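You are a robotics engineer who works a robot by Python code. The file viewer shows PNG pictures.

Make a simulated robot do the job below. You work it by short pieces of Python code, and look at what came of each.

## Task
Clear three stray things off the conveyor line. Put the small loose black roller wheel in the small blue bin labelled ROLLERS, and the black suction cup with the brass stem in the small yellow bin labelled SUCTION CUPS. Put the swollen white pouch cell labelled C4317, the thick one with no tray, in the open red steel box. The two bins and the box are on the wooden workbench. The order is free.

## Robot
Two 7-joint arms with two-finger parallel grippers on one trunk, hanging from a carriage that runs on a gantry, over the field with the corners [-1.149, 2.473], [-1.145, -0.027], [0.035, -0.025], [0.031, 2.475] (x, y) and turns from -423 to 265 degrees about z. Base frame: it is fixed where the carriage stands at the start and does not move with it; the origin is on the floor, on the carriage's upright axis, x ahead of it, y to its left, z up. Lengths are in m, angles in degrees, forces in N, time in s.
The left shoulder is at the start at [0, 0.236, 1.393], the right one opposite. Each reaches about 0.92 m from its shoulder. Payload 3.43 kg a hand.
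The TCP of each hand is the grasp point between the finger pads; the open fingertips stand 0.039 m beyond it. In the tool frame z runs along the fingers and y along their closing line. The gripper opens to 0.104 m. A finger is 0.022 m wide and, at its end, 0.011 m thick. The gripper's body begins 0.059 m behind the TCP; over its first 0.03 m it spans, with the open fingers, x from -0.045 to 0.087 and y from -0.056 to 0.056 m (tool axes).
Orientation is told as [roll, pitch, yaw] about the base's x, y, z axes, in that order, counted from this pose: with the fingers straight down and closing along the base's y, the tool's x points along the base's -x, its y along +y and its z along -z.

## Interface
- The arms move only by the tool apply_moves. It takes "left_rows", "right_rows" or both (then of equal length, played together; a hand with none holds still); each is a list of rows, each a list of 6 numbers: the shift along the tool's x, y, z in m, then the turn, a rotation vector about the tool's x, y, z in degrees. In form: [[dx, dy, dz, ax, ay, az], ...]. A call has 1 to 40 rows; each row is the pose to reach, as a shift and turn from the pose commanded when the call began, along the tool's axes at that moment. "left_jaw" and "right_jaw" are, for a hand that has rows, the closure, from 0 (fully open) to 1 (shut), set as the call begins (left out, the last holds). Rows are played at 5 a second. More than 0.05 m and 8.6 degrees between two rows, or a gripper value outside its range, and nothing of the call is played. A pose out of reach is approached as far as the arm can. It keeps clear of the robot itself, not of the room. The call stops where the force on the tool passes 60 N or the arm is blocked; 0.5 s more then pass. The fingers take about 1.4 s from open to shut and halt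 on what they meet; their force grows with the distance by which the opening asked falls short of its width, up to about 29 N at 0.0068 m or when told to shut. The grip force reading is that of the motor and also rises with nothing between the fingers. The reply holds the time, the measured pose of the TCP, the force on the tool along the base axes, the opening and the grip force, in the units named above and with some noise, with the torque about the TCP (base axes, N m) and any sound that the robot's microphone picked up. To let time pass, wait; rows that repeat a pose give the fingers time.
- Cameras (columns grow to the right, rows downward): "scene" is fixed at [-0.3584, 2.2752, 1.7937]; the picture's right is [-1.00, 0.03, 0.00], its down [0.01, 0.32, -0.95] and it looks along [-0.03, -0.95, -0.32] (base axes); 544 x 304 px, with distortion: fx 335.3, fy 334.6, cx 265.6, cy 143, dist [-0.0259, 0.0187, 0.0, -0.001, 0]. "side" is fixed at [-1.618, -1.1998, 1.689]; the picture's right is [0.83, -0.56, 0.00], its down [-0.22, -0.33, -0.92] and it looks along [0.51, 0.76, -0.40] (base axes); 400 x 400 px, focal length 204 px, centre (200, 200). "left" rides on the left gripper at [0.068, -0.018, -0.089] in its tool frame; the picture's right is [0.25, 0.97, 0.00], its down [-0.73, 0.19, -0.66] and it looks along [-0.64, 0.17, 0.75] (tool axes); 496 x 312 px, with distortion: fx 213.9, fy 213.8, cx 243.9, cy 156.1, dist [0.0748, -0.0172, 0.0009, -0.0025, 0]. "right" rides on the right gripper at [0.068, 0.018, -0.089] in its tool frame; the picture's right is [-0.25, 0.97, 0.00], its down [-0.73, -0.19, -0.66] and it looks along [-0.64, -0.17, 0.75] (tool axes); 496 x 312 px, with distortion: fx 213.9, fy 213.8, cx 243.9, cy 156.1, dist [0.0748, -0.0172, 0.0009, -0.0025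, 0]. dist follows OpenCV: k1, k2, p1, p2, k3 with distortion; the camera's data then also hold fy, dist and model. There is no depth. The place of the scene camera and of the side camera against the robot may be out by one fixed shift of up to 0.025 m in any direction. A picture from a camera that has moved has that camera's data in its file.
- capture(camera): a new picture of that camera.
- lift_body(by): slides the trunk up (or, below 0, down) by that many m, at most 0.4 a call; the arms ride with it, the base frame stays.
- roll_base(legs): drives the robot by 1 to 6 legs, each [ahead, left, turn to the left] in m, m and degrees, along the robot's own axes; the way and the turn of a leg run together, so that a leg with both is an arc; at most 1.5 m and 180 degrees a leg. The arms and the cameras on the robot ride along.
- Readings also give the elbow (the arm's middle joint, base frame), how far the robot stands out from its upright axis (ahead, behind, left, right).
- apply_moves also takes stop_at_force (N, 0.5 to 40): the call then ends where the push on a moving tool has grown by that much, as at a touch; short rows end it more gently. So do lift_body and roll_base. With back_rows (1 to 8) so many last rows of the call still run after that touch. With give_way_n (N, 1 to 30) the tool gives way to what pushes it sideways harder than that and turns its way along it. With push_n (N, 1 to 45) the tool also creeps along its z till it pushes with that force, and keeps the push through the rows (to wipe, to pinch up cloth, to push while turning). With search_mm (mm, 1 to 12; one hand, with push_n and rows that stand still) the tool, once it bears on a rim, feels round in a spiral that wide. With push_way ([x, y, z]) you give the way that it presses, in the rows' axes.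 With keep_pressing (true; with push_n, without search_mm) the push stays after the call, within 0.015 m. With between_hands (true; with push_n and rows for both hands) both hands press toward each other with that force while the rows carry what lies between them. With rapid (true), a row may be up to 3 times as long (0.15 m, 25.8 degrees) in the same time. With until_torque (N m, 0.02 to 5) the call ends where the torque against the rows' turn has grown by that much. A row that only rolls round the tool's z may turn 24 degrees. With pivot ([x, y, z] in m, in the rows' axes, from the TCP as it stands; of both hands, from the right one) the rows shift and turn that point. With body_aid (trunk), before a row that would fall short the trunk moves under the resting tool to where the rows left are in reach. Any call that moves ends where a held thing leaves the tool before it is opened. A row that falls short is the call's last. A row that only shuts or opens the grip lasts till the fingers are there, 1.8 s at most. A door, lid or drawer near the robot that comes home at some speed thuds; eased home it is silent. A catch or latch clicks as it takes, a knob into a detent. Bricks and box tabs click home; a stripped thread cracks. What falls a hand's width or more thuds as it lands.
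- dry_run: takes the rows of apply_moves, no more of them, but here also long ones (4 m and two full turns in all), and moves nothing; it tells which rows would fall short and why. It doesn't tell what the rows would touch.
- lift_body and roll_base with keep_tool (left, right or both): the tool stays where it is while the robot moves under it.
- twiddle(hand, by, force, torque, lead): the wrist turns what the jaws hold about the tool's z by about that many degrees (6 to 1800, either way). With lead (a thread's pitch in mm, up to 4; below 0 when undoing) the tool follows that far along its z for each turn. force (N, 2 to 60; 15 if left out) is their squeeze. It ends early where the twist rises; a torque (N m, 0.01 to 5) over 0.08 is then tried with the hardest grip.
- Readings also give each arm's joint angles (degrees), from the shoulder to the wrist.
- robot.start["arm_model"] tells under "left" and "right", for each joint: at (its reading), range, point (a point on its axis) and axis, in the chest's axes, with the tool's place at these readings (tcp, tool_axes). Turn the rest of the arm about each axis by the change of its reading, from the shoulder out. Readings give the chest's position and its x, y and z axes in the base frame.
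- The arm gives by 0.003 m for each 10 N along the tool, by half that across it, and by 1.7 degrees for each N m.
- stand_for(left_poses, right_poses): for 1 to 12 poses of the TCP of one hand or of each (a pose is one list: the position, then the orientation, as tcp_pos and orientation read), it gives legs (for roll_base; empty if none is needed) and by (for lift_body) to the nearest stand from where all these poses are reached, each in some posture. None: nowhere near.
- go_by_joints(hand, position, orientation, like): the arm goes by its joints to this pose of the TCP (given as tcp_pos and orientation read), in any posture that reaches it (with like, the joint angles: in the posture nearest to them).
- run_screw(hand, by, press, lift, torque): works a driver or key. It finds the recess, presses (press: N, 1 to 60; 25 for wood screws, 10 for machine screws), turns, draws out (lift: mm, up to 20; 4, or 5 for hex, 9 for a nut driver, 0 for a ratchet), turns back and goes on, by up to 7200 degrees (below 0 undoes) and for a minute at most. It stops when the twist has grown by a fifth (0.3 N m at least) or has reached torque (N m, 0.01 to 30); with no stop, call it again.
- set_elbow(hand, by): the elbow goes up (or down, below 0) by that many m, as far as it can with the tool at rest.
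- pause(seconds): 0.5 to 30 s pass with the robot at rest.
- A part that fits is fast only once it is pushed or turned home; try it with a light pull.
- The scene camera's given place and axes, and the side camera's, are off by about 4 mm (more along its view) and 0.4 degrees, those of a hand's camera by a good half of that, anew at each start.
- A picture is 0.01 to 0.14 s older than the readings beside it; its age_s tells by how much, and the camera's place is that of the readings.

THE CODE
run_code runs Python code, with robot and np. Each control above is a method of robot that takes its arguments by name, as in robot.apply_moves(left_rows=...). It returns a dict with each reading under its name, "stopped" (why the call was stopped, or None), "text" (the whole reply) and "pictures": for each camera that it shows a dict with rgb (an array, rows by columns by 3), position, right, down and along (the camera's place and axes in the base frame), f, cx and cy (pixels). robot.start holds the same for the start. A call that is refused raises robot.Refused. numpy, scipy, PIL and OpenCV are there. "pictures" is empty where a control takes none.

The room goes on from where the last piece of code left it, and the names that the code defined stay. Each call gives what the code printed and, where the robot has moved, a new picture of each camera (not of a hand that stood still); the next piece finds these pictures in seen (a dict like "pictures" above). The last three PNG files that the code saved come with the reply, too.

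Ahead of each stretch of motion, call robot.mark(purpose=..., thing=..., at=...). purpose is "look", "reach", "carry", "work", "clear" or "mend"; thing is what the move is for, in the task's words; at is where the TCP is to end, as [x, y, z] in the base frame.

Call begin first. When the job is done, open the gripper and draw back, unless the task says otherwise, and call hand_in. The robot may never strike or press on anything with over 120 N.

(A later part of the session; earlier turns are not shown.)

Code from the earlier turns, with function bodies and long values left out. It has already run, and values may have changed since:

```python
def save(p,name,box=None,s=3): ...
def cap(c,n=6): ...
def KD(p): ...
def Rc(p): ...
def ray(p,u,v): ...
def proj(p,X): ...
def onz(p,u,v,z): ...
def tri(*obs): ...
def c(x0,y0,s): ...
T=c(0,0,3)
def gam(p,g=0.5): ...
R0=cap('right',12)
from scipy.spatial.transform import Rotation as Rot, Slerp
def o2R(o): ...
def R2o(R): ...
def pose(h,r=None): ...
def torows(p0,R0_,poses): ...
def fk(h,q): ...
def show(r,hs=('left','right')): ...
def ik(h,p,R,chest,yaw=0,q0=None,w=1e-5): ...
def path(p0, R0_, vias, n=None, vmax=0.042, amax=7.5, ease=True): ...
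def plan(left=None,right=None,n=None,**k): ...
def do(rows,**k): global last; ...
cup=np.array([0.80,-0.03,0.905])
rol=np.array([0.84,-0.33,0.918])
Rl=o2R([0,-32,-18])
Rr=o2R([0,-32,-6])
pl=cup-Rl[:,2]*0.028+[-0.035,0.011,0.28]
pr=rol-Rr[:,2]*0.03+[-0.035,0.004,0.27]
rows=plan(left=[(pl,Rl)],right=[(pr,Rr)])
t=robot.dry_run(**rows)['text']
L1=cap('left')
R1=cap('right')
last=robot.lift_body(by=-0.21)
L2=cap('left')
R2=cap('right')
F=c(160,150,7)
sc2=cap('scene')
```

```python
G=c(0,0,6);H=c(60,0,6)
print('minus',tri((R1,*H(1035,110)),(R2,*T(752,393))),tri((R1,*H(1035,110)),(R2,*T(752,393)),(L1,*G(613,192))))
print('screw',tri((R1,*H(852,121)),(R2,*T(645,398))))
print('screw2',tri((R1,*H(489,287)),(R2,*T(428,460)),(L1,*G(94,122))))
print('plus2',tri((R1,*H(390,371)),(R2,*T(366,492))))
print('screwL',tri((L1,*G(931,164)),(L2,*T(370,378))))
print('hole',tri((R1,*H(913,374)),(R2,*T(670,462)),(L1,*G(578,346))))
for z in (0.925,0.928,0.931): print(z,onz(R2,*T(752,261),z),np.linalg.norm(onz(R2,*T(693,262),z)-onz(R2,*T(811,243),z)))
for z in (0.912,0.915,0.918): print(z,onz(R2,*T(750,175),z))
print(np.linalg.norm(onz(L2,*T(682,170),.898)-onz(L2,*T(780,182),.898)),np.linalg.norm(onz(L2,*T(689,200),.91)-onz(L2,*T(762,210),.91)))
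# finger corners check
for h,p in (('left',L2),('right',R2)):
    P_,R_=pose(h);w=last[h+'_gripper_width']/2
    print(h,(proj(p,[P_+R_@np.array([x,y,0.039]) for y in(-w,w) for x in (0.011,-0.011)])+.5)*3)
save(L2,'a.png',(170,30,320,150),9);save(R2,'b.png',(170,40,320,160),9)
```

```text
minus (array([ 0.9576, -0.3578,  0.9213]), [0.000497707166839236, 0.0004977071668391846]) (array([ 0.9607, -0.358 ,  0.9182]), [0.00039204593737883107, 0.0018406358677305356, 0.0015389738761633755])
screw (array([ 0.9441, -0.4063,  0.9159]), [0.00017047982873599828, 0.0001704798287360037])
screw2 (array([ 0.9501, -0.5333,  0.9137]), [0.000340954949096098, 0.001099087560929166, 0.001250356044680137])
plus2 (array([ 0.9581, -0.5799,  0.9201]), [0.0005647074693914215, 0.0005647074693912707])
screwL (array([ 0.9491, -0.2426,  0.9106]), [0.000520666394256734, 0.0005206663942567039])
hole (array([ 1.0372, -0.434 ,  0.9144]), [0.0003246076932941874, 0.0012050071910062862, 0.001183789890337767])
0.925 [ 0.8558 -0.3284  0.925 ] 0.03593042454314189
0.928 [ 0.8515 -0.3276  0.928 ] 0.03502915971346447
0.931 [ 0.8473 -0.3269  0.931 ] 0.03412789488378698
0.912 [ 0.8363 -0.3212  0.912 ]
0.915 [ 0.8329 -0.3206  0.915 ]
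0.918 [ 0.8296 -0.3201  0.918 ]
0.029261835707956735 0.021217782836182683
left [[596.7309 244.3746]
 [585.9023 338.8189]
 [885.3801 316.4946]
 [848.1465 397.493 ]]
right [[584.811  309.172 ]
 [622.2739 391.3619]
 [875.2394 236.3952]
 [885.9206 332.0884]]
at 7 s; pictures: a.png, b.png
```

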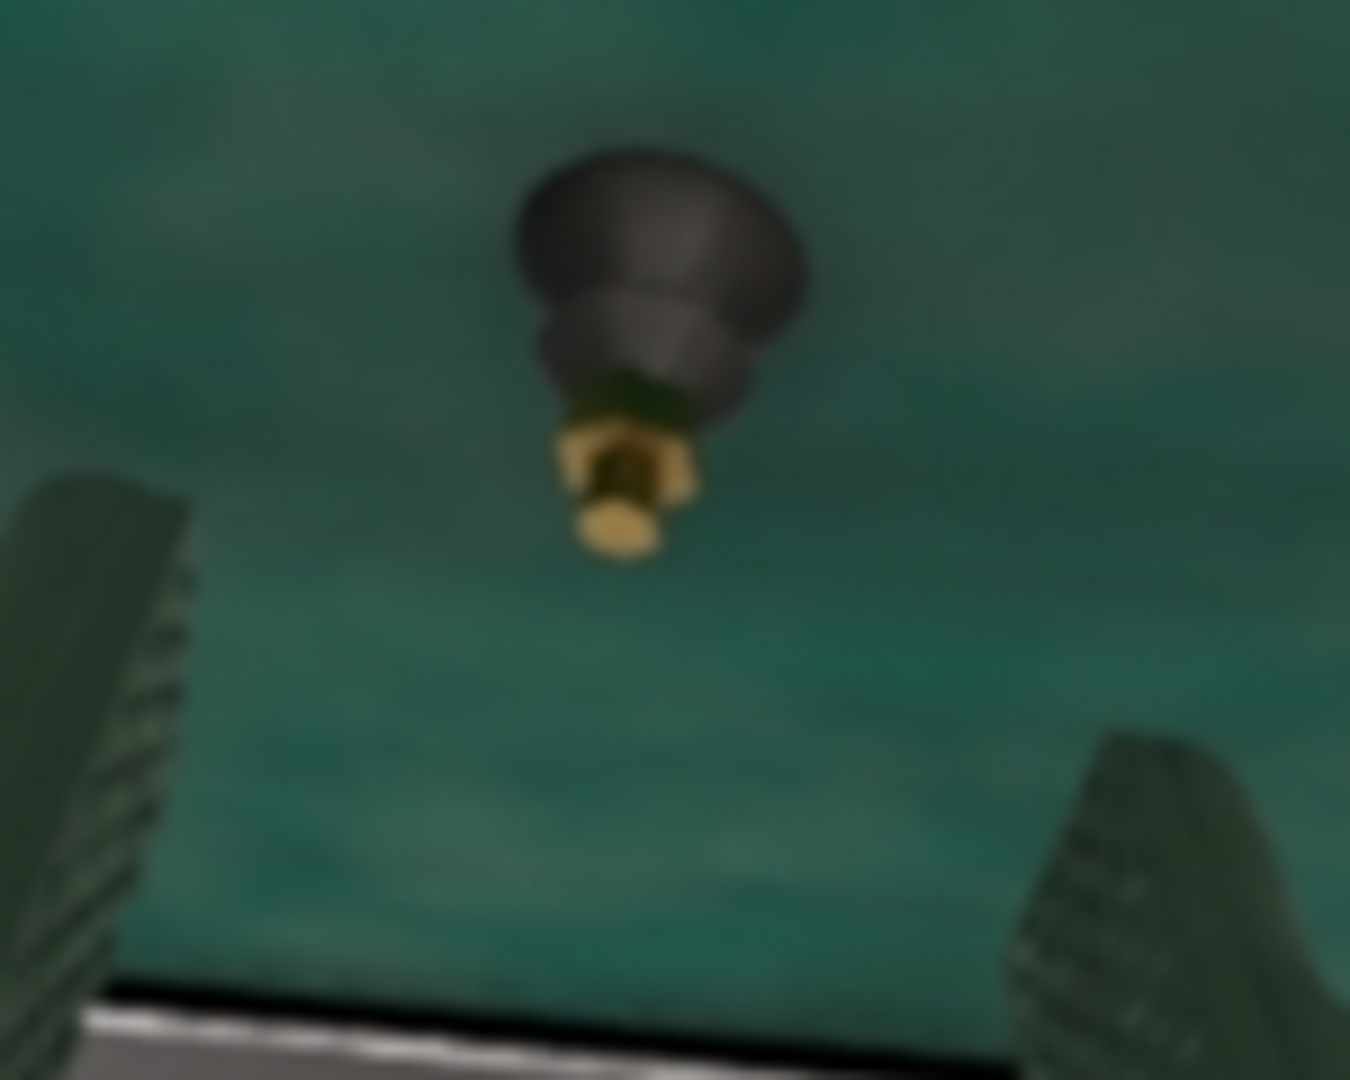

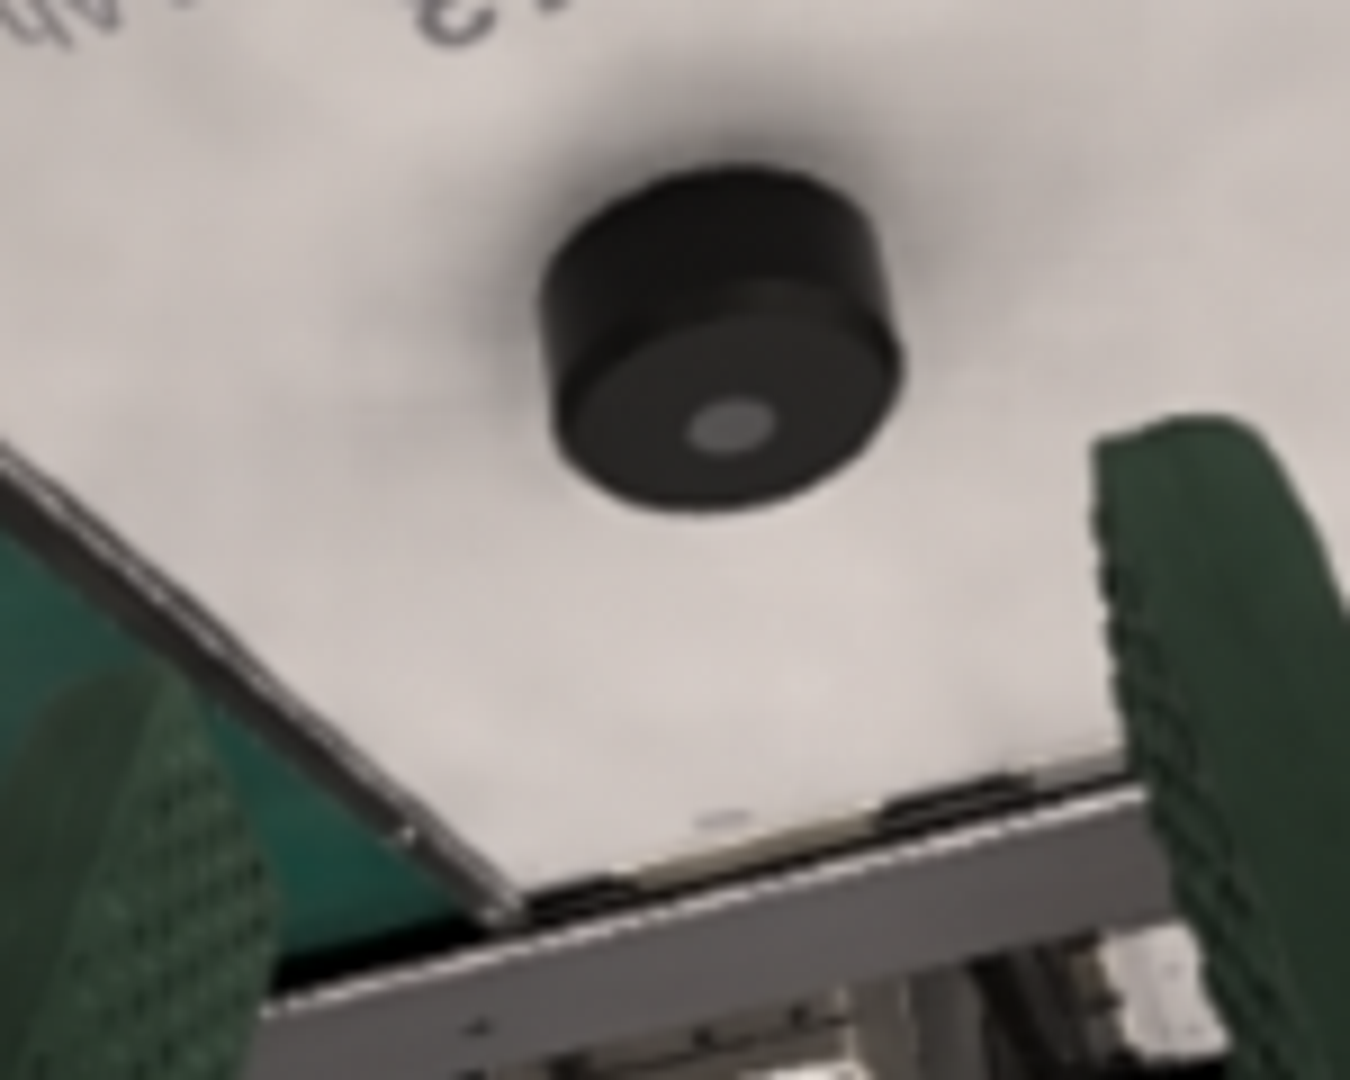

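```python
Rl=o2R([0,-31,-18]);Rr=o2R([0,-31,-6])
def tcp_for(R,xy,zlow,ahead=0.004):
    f=R[:,2].copy();f[2]=0;f/=np.linalg.norm(f)
    return np.r_[xy,zlow]-f*ahead-R@np.array([0.011,0,0.039])
gl=tcp_for(Rl,[0.8015,-0.030],0.902);gr=tcp_for(Rr,[0.843,-0.324],0.919)
print(gl,gr)
robot.mark(purpose='reach',thing='black suction cup and black roller wheel',at=list(gl))
rows=plan(left=[(gl+[-0.004,0.001,0.013],Rl)],right=[(gr+[-0.004,0,0.013],Rr)],n=5);t=robot.dry_run(**rows)['text'];print(t)
if 'short' not in t: do(rows)
L3=cap('left');R3=cap('right')
save(L3,'a.png',(170,60,320,180),9);save(R3,'b.png',(170,60,320,180),9)
```

```text
[ 0.7876 -0.0255  0.9411] [ 0.8284 -0.3225  0.9581]
every row is in reach
stopped: None t 8.7 base [0.033, -0.0178, -0.3] chest [0.0314, -0.0197, 1.184] out [0.822, 0.094, 0.325, 0.357]
left [0.7843, -0.023, 0.9553] [0.5, -31.0, -18.5] F [-0.2, 1.6, 2.7] M [0.14, -0.07, 0.01] w 0.0626 0.0 q [-17.8, 58.1, 17.7, 26.7, 155.3, 84.8, 154.9] el [0.3198, 0.1214, 1.0946]
right [0.8243, -0.3214, 0.9692] [-0.3, -30.9, -6.0] F [-0.5, 0.0, 0.7] M [-0.01, -0.01, 0.02] w 0.0627 0.1 q [4.5, 62.1, 15.7, 24.3, 154.3, 84.5, 157.2] el [0.3399, -0.2806, 1.11]
at 9 s; pictures: scene, right, left, side, a.png, b.png
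```

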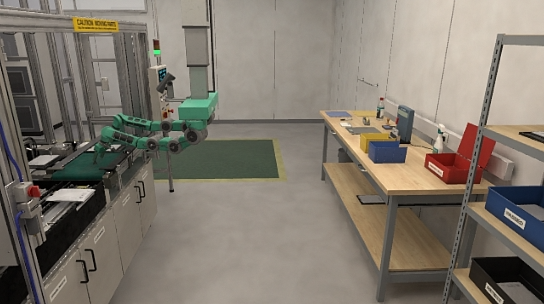

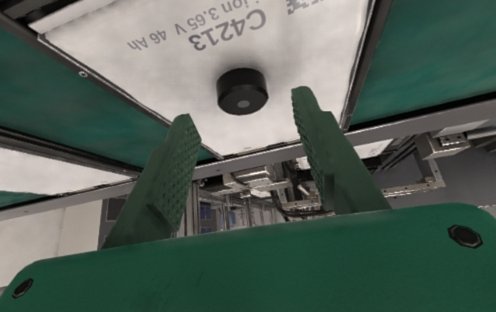

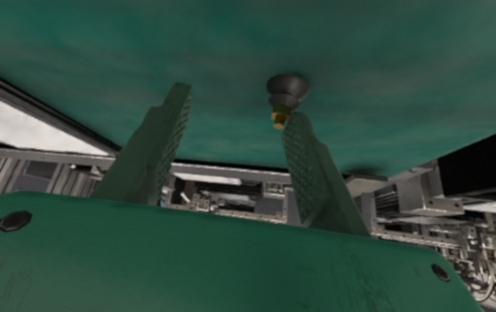

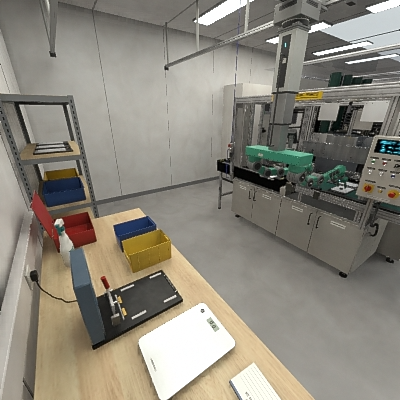

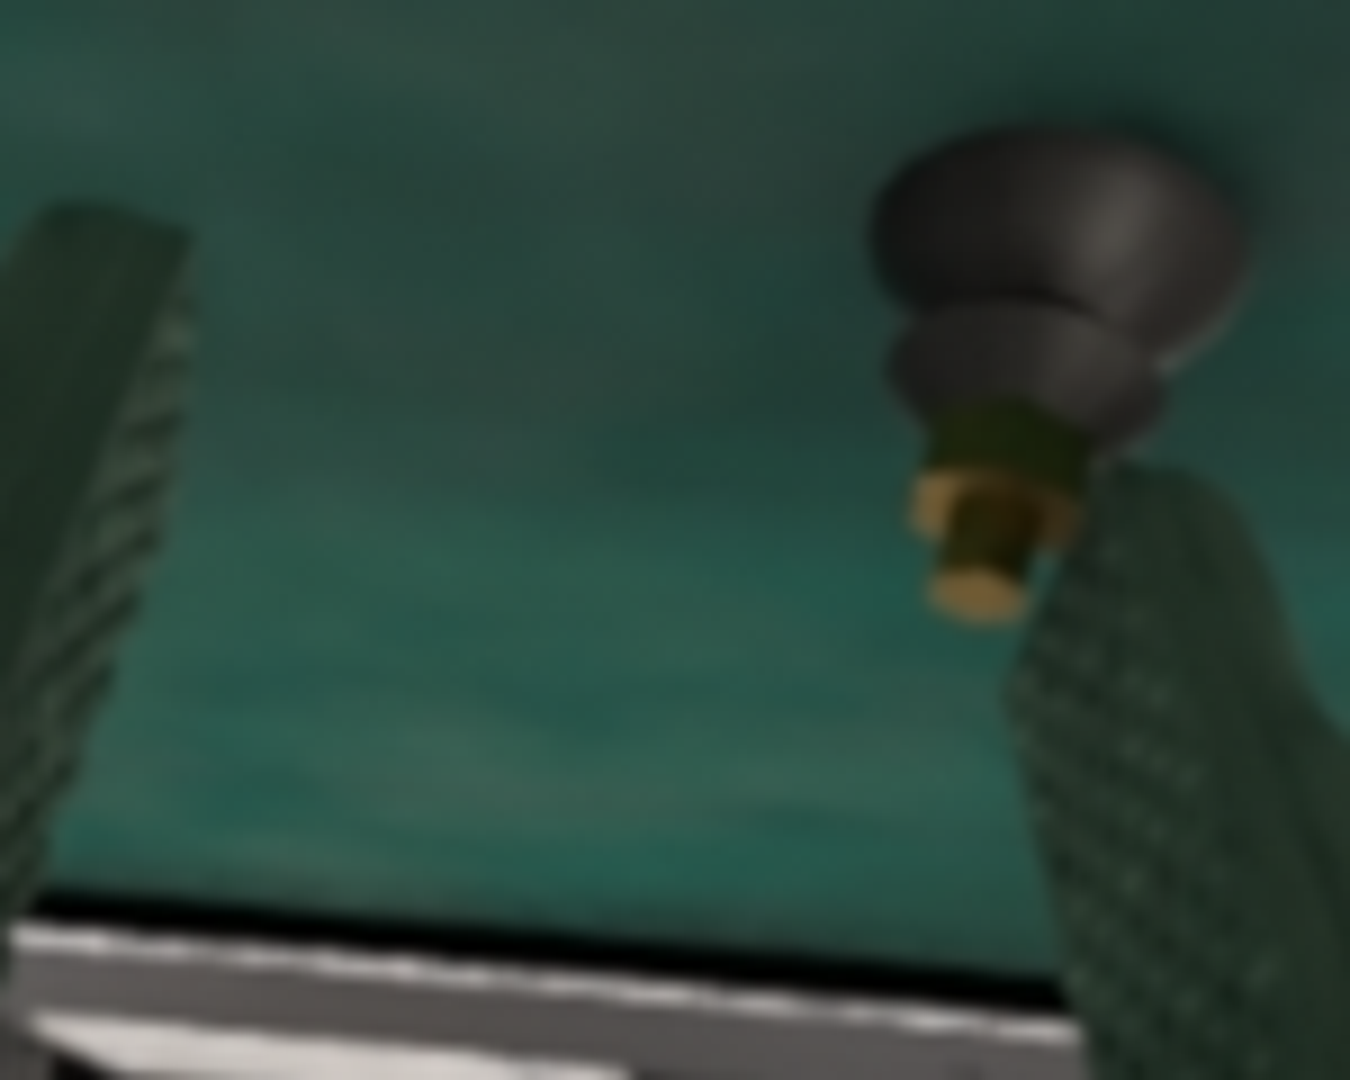

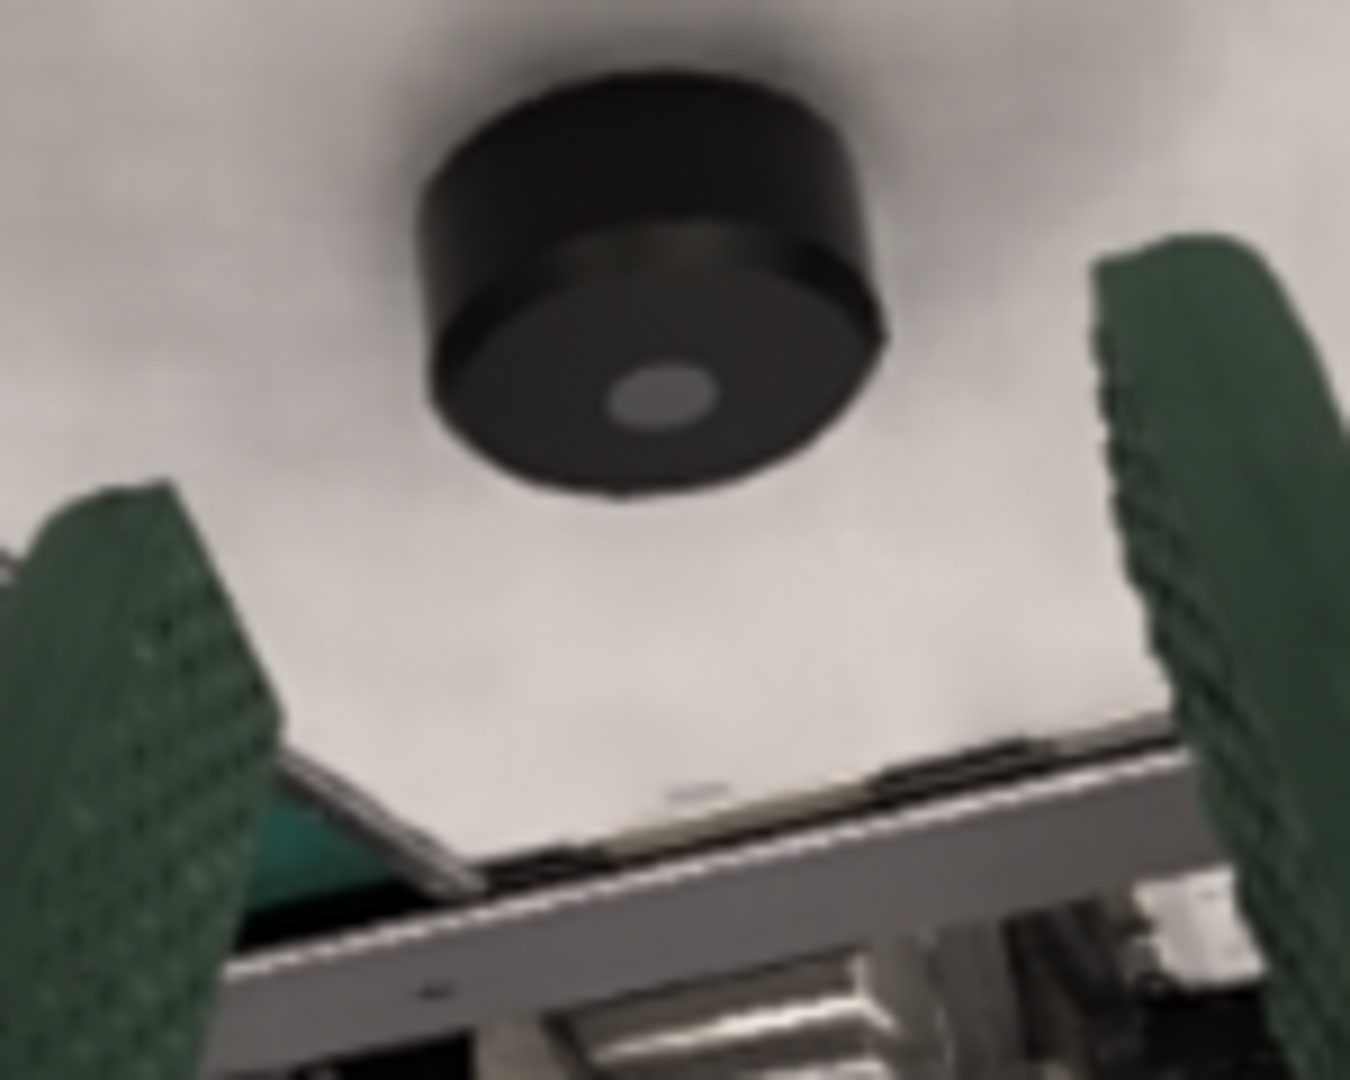

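```python
print(last['text'])
I=c(170,60,9)
print('pred',proj(L3,[[0.8021,-0.0314,0.9282],[0.8018,-0.0317,0.898]]),'obs',I(977,595),I(1058,250))
print(L2['position'],L2['along'],L3['position'],L3['along'],L3['right'])
print('tri',tri((L2,*T(716,265)),(L3,*I(977,595))),onz(L3,*I(977,595),0.928),onz(L3,*I(1058,255),0.898))
print('roller',tri((R2,*T(752,261)),(R3,*I(663,397))))
r=robot.capture(camera='left');print(r['text'])
L4=cap('left');sc3=cap('scene')
save(L4,'a.png',s=3);save(sc3,'c.png',(75,110,155,180),18)
```

```text
clock: 8.7
left_tcp_pos: [0.7843, -0.023, 0.9553]
left_orientation: [0.5, -31.0, -18.5]
left_contact_force: [-0.2, 1.6, 2.7]
left_moment: [0.14, -0.07, 0.01]
left_gripper_width: 0.0626
left_grasp_force: 0.0
left_joint angles: [-17.8, 58.1, 17.7, 26.7, 155.3, 84.8, 154.9]
left_elbow: [0.3198, 0.1214, 1.0946]
right_tcp_pos: [0.8243, -0.3214, 0.9692]
right_orientation: [-0.3, -30.9, -6.0]
right_contact_force: [-0.5, 0.0, 0.7]
right_moment: [-0.01, -0.01, 0.02]
right_gripper_width: 0.0627
right_grasp_force: 0.1
right_joint angles: [4.5, 62.1, 15.7, 24.3, 154.3, 84.5, 157.2]
right_elbow: [0.3399, -0.2806, 1.11]
left joints allow a turn about the tool's z of: [330.0, -10.0]
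right joints allow a turn about the tool's z of: [10.0, -330.0]
trunk travel left (down, up): [-0.197, 0.443]
robot x, y, heading: [0.033, -0.0178, -0.3]
stands out: [0.822, 0.094, 0.325, 0.357]
chest position: [0.0314, -0.0197, 1.184]
chest axes: [[1.0, 0.0001, 0.0001], [-0.0001, 1.0, 0.0003], [-0.0001, -0.0003, 1.0]]
pred [[240.6922 117.5042]
 [245.6108  78.6355]] obs (278.05555555555554, 125.61111111111111) (287.05555555555554, 87.27777777777777)
[0.6459 0.0034 1.0378] [ 0.9451 -0.13   -0.3   ] [ 0.679  -0.0089  0.9965] [ 0.9386 -0.1308 -0.3193] [ 0.0966  0.988  -0.1208]
tri (array([ 0.7219, -0.0111,  0.9789]), [0.005141447647223537, 0.005141447647223381]) [ 0.8105 -0.0067  0.928 ] [ 0.81   -0.0026  0.898 ]
roller (array([ 0.8628, -0.3301,  0.9195]), [0.0004870970382305386, 0.0004870970382303561])
taken
at 9 s; pictures: a.png, c.png
```

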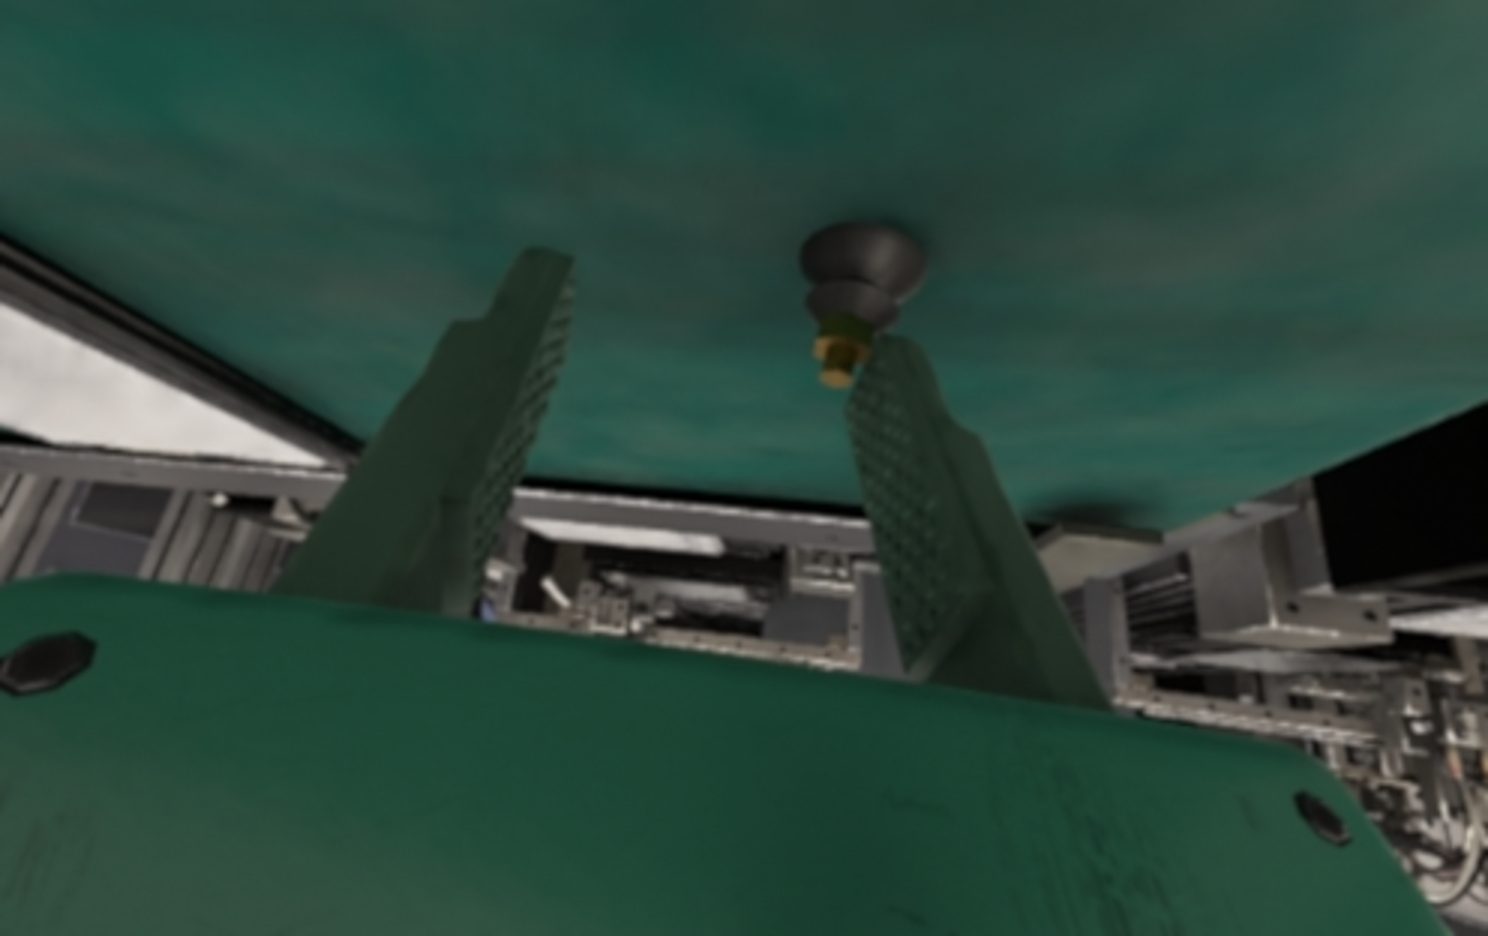

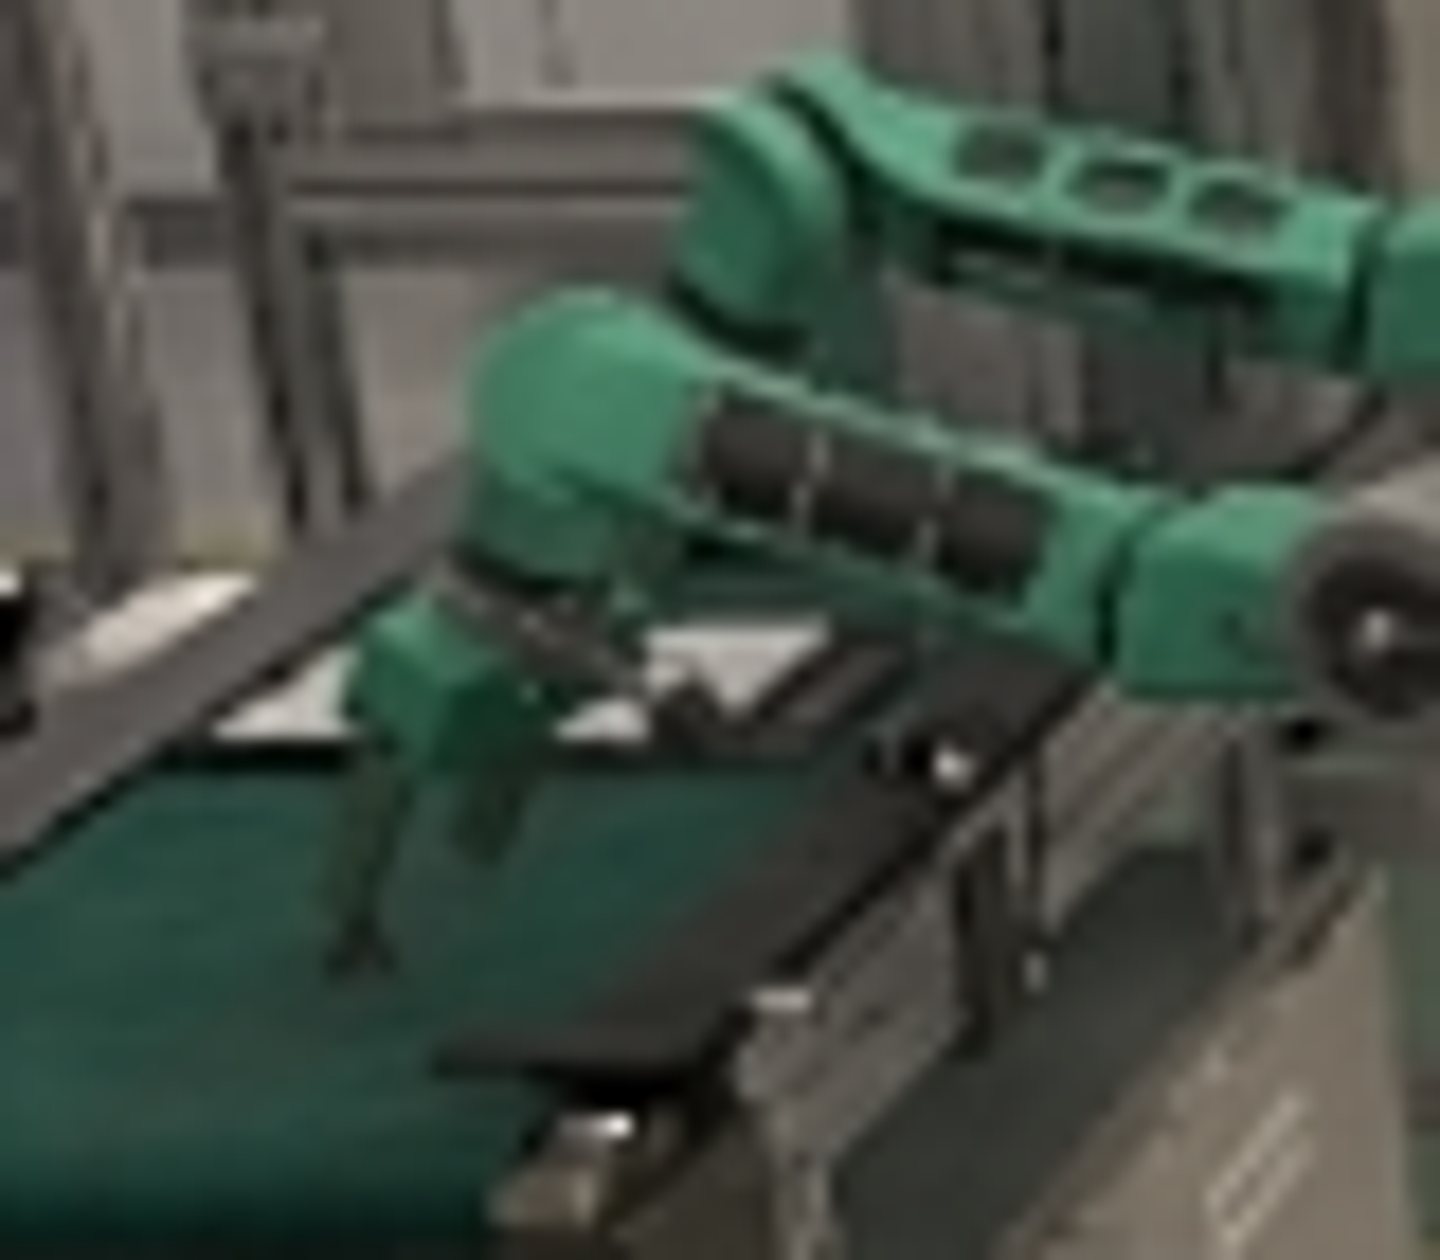

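```python
gl=tcp_for(Rl,[0.810,-0.002],0.902)
robot.mark(purpose='mend',thing='black suction cup with the brass stem',at=list(gl+[-0.004,0.001,0.017]))
p,R=pose('left')
do(plan(left=[(p+[0.001,0.008,0.004],Rl),(gl+[-0.004,0.001,0.017],Rl)],n=4))
L4=cap('left');R4=cap('right')
save(L4,'a.png',(170,60,320,180),9);save(R4,'b.png',s=3)
```

```text
stopped: None t 10.0 base [0.0331, -0.0179, -0.3] chest [0.0314, -0.02, 1.184] out [0.822, 0.094, 0.323, 0.357]
left [0.7917, 0.0007, 0.9565] [-0.3, -31.0, -17.6] F [-0.5, 0.3, 1.0] M [0.01, -0.03, -0.02] w 0.0626 0.1 q [-15.4, 58.1, 17.6, 26.8, 156.9, 84.9, 153.1] el [0.3237, 0.1359, 1.0965]
right [0.8244, -0.3214, 0.9693] [-0.3, -30.9, -6.0] F [-0.3, -0.7, 0.1] M [-0.02, -0.01, -0.03] w 0.0627 0.1 q [4.5, 62.2, 15.7, 24.3, 154.3, 84.5, 157.3] el [0.3399, -0.2806, 1.11]
at 10 s; pictures: scene, left, side, a.png, b.png
```

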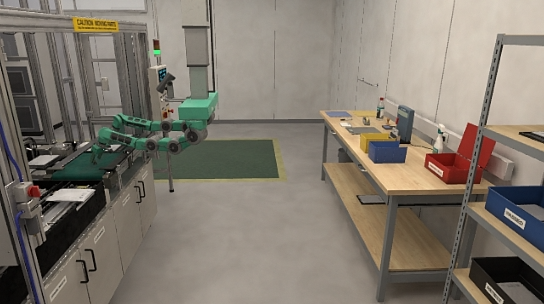

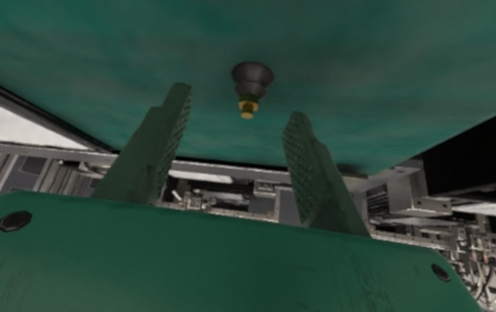

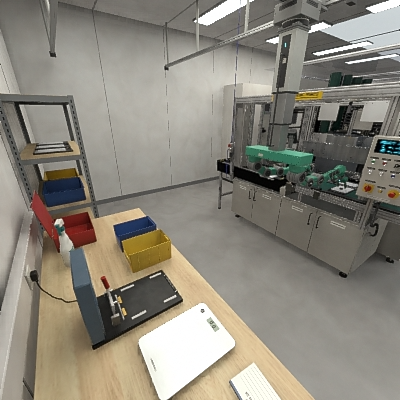

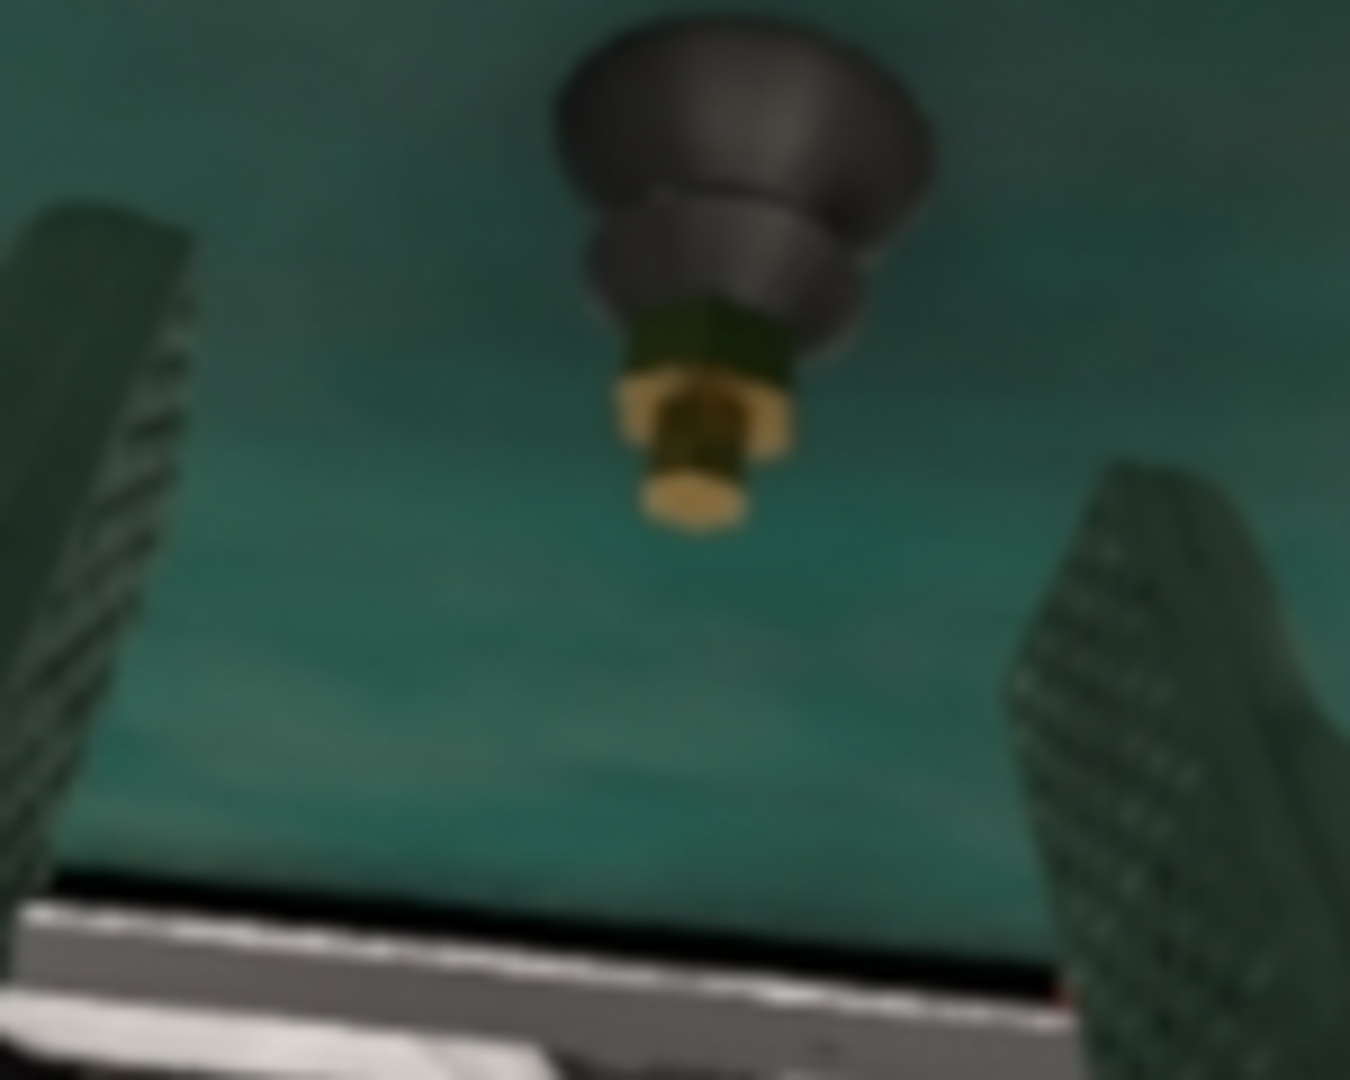

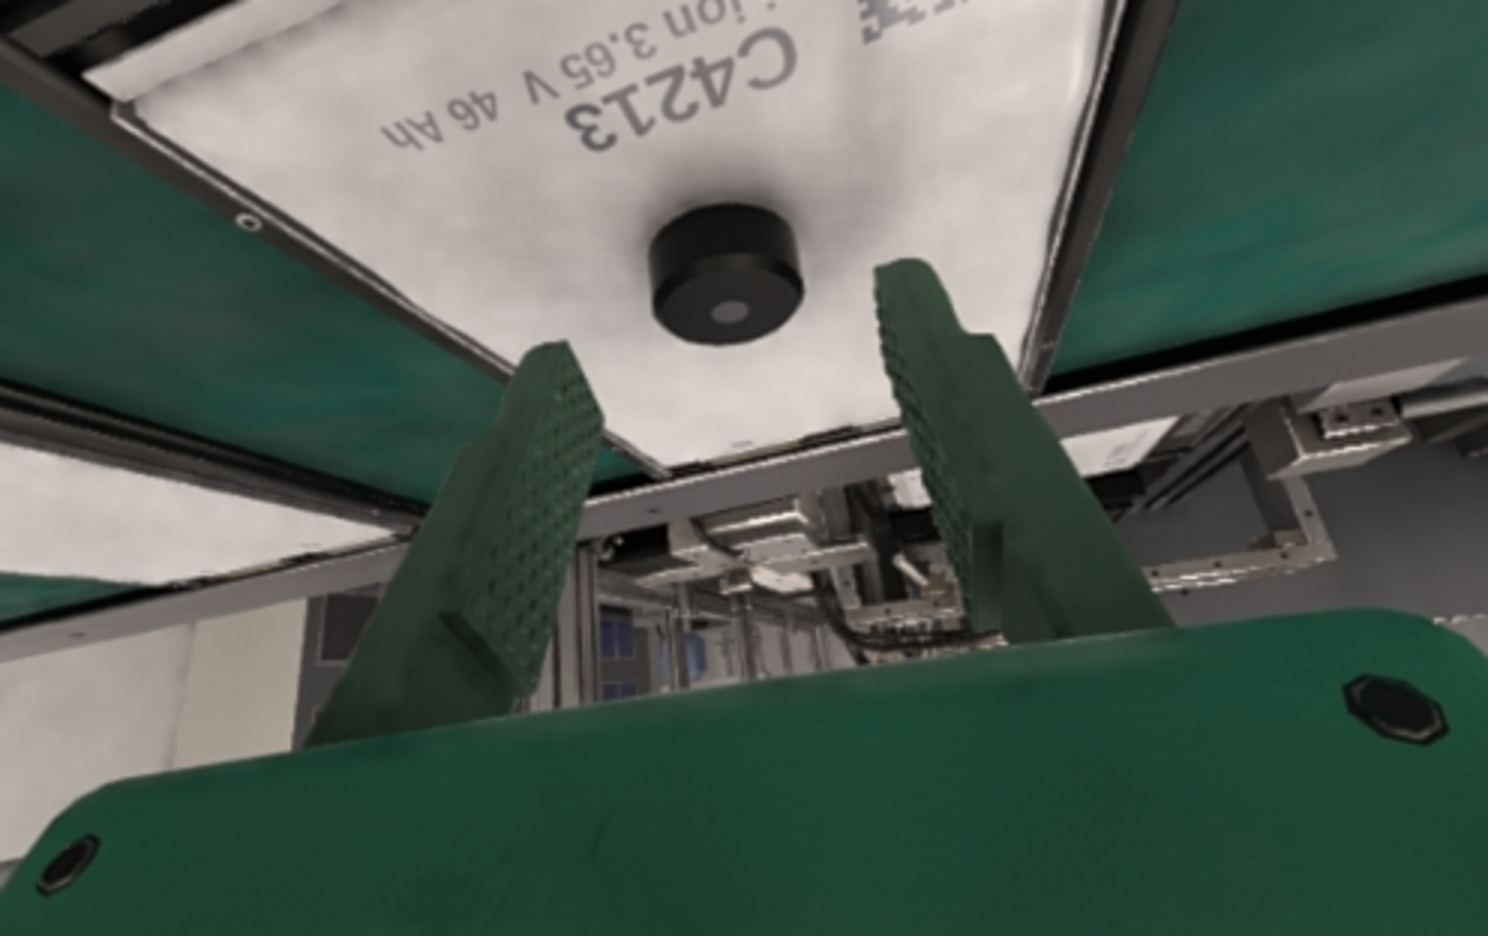

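```python
ct=onz(L4,*I(695,503),0.9282);cb=onz(L4,*I(745,142),0.898);print(ct,cb)
print(onz(R3,*I(663,397),0.933),onz(R3,*I(655,70),0.918))
gl=tcp_for(Rl,(ct[:2]+cb[:2])/2+[0,0.0018],0.902);gr=tcp_for(Rr,[0.8445,-0.3245],0.919)
print(gl,gr)
robot.mark(purpose='reach',thing='black suction cup and black roller wheel',at=list(gl))
do(plan(left=[(gl,Rl)],right=[(gr,Rr)],n=4,ease=False),stop_at_force=4)
L5=cap('left');R5=cap('right')
save(L5,'a.png',(170,60,320,180),9);save(R5,'b.png',(170,60,320,180),9)
```

```text
[ 0.8086 -0.002   0.9282] [ 0.8074 -0.002   0.898 ]
[ 0.8413 -0.3249  0.933 ] [ 0.8271 -0.3186  0.918 ]
[0.794  0.0044 0.9411] [ 0.8299 -0.323   0.9581]
stopped: None t 11.4 base [0.0331, -0.0179, -0.3] chest [0.0315, -0.0201, 1.184] out [0.828, 0.094, 0.323, 0.358]
left [0.7943, 0.0045, 0.9406] [-0.3, -31.1, -18.2] F [0.0, -0.6, -0.5] M [-0.01, 0.01, 0.0] w 0.0626 0.0 q [-14.9, 58.3, 16.0, 26.5, 158.3, 82.6, 152.8] el [0.3256, 0.1419, 1.0886]
right [0.8284, -0.3242, 0.9582] [-0.3, -30.9, -6.1] F [0.1, -0.1, -0.6] M [0.04, 0.0, 0.02] w 0.0627 0.1 q [4.6, 65.7, 11.5, 22.1, 155.7, 81.1, 158.6] el [0.3443, -0.282, 1.1182]
at 11 s; pictures: scene, right, left, side, a.png, b.png
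```

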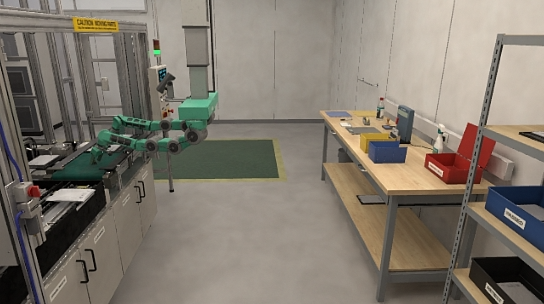

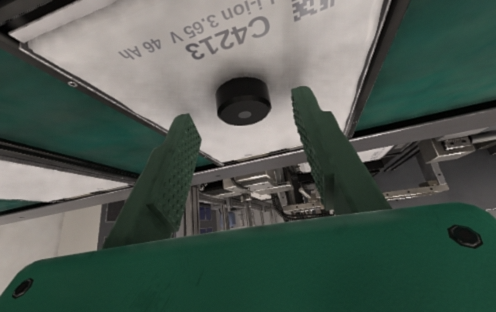

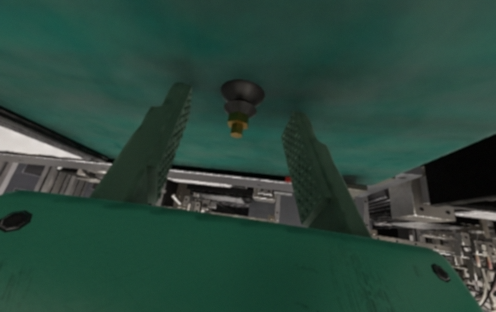

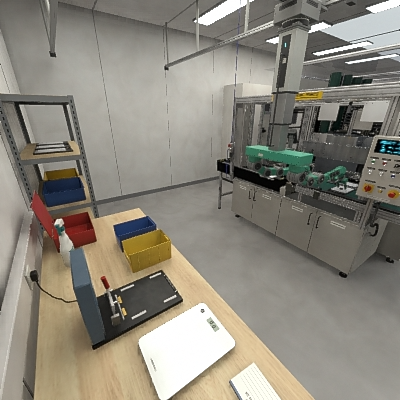

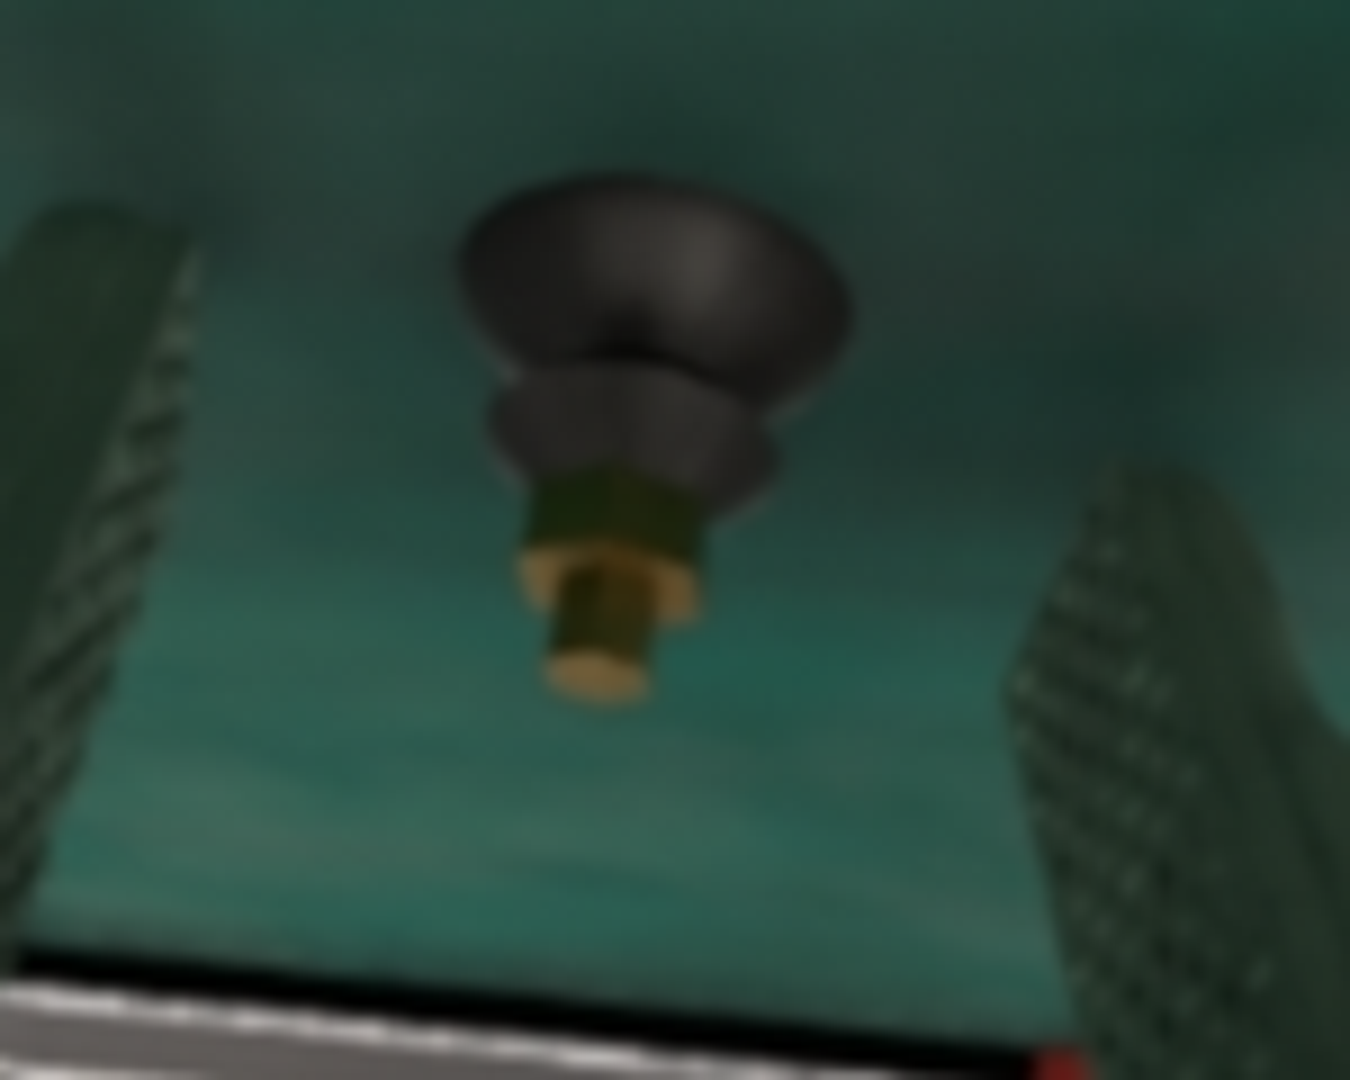

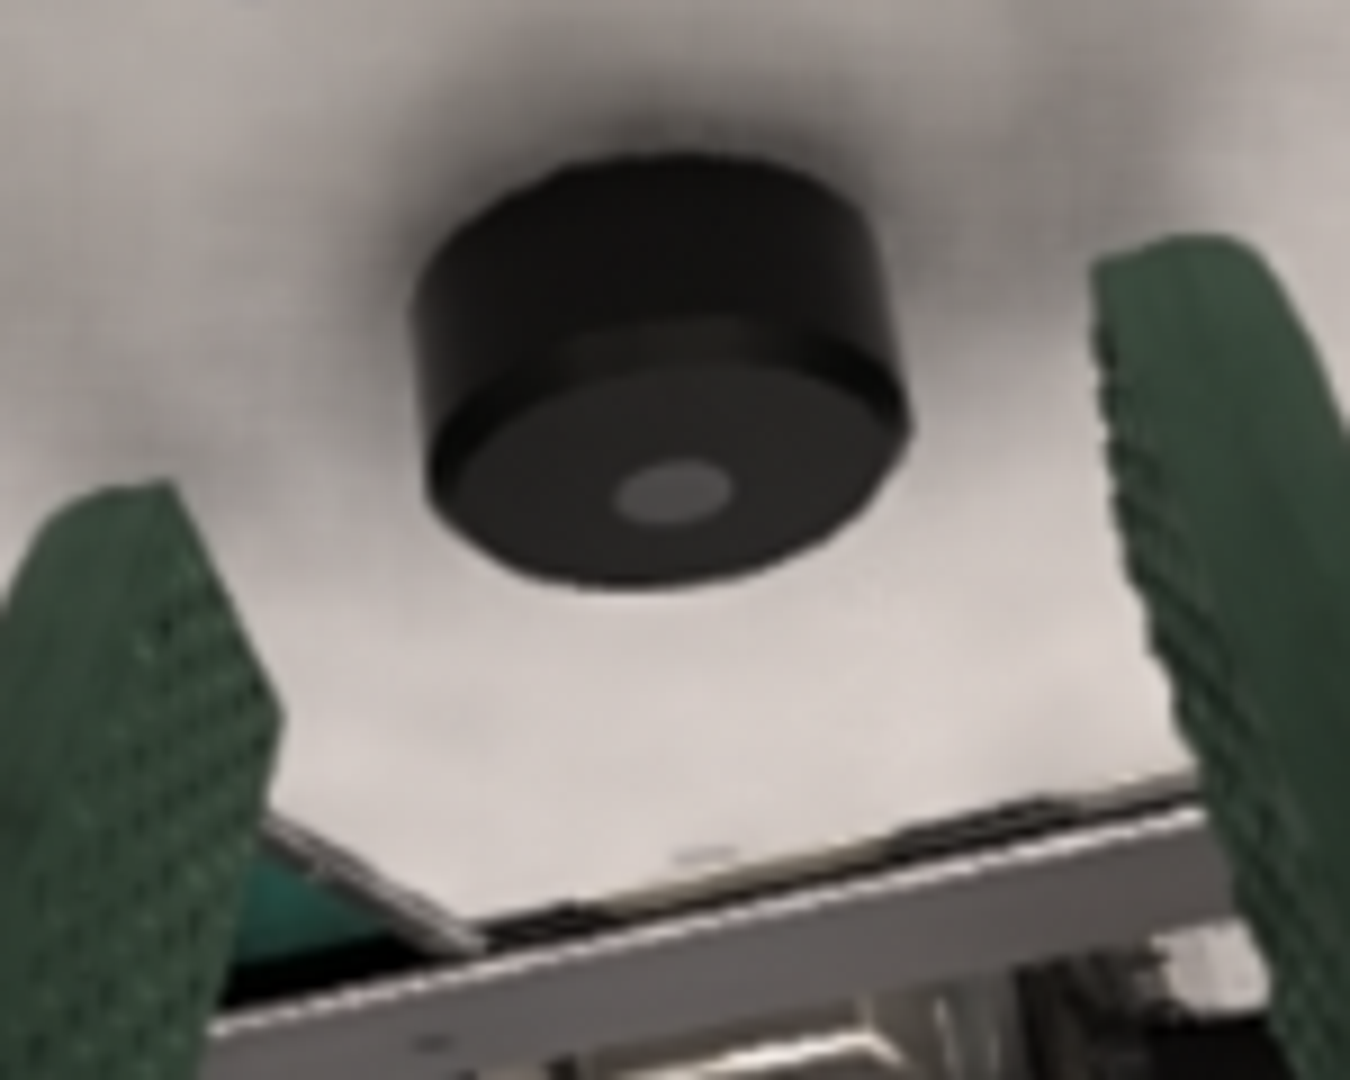

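```python
p,R=pose('right')
robot.mark(purpose='reach',thing='black suction cup and black roller wheel',at=list(gl))
rr=torows(p,R,[(p+[0,0.0008,-0.002],R)])
do(dict(left_rows=[[0]*6],right_rows=rr),left_jaw=1,right_jaw=1)
L6=cap('left',3);R6=cap('right',3)
save(L6,'a.png',(170,60,320,180),6);save(R6,'b.png',(170,60,320,180),6)
```

```text
stopped: None t 12.7 base [0.0331, -0.0179, -0.3] chest [0.0314, -0.02, 1.184] out [0.823, 0.094, 0.323, 0.358]
left [0.7942, 0.0043, 0.9405] [-0.2, -31.1, -18.2] F [1.2, 0.6, 0.2] M [0.01, 0.02, -0.01] w 0.0183 0.4 q [-15.0, 58.4, 15.9, 26.4, 158.1, 82.7, 152.8] el [0.3272, 0.1393, 1.0918]
right [0.8308, -0.3245, 0.9555] [0.0, -31.0, -6.3] F [-0.2, -0.8, 0.3] M [0.0, -0.03, -0.01] w 0.0333 28.7 q [4.6, 65.5, 11.4, 22.3, 156.0, 80.8, 158.6] el [0.3415, -0.2829, 1.1175]
at 13 s; pictures: scene, right, left, side, a.png, b.png
```

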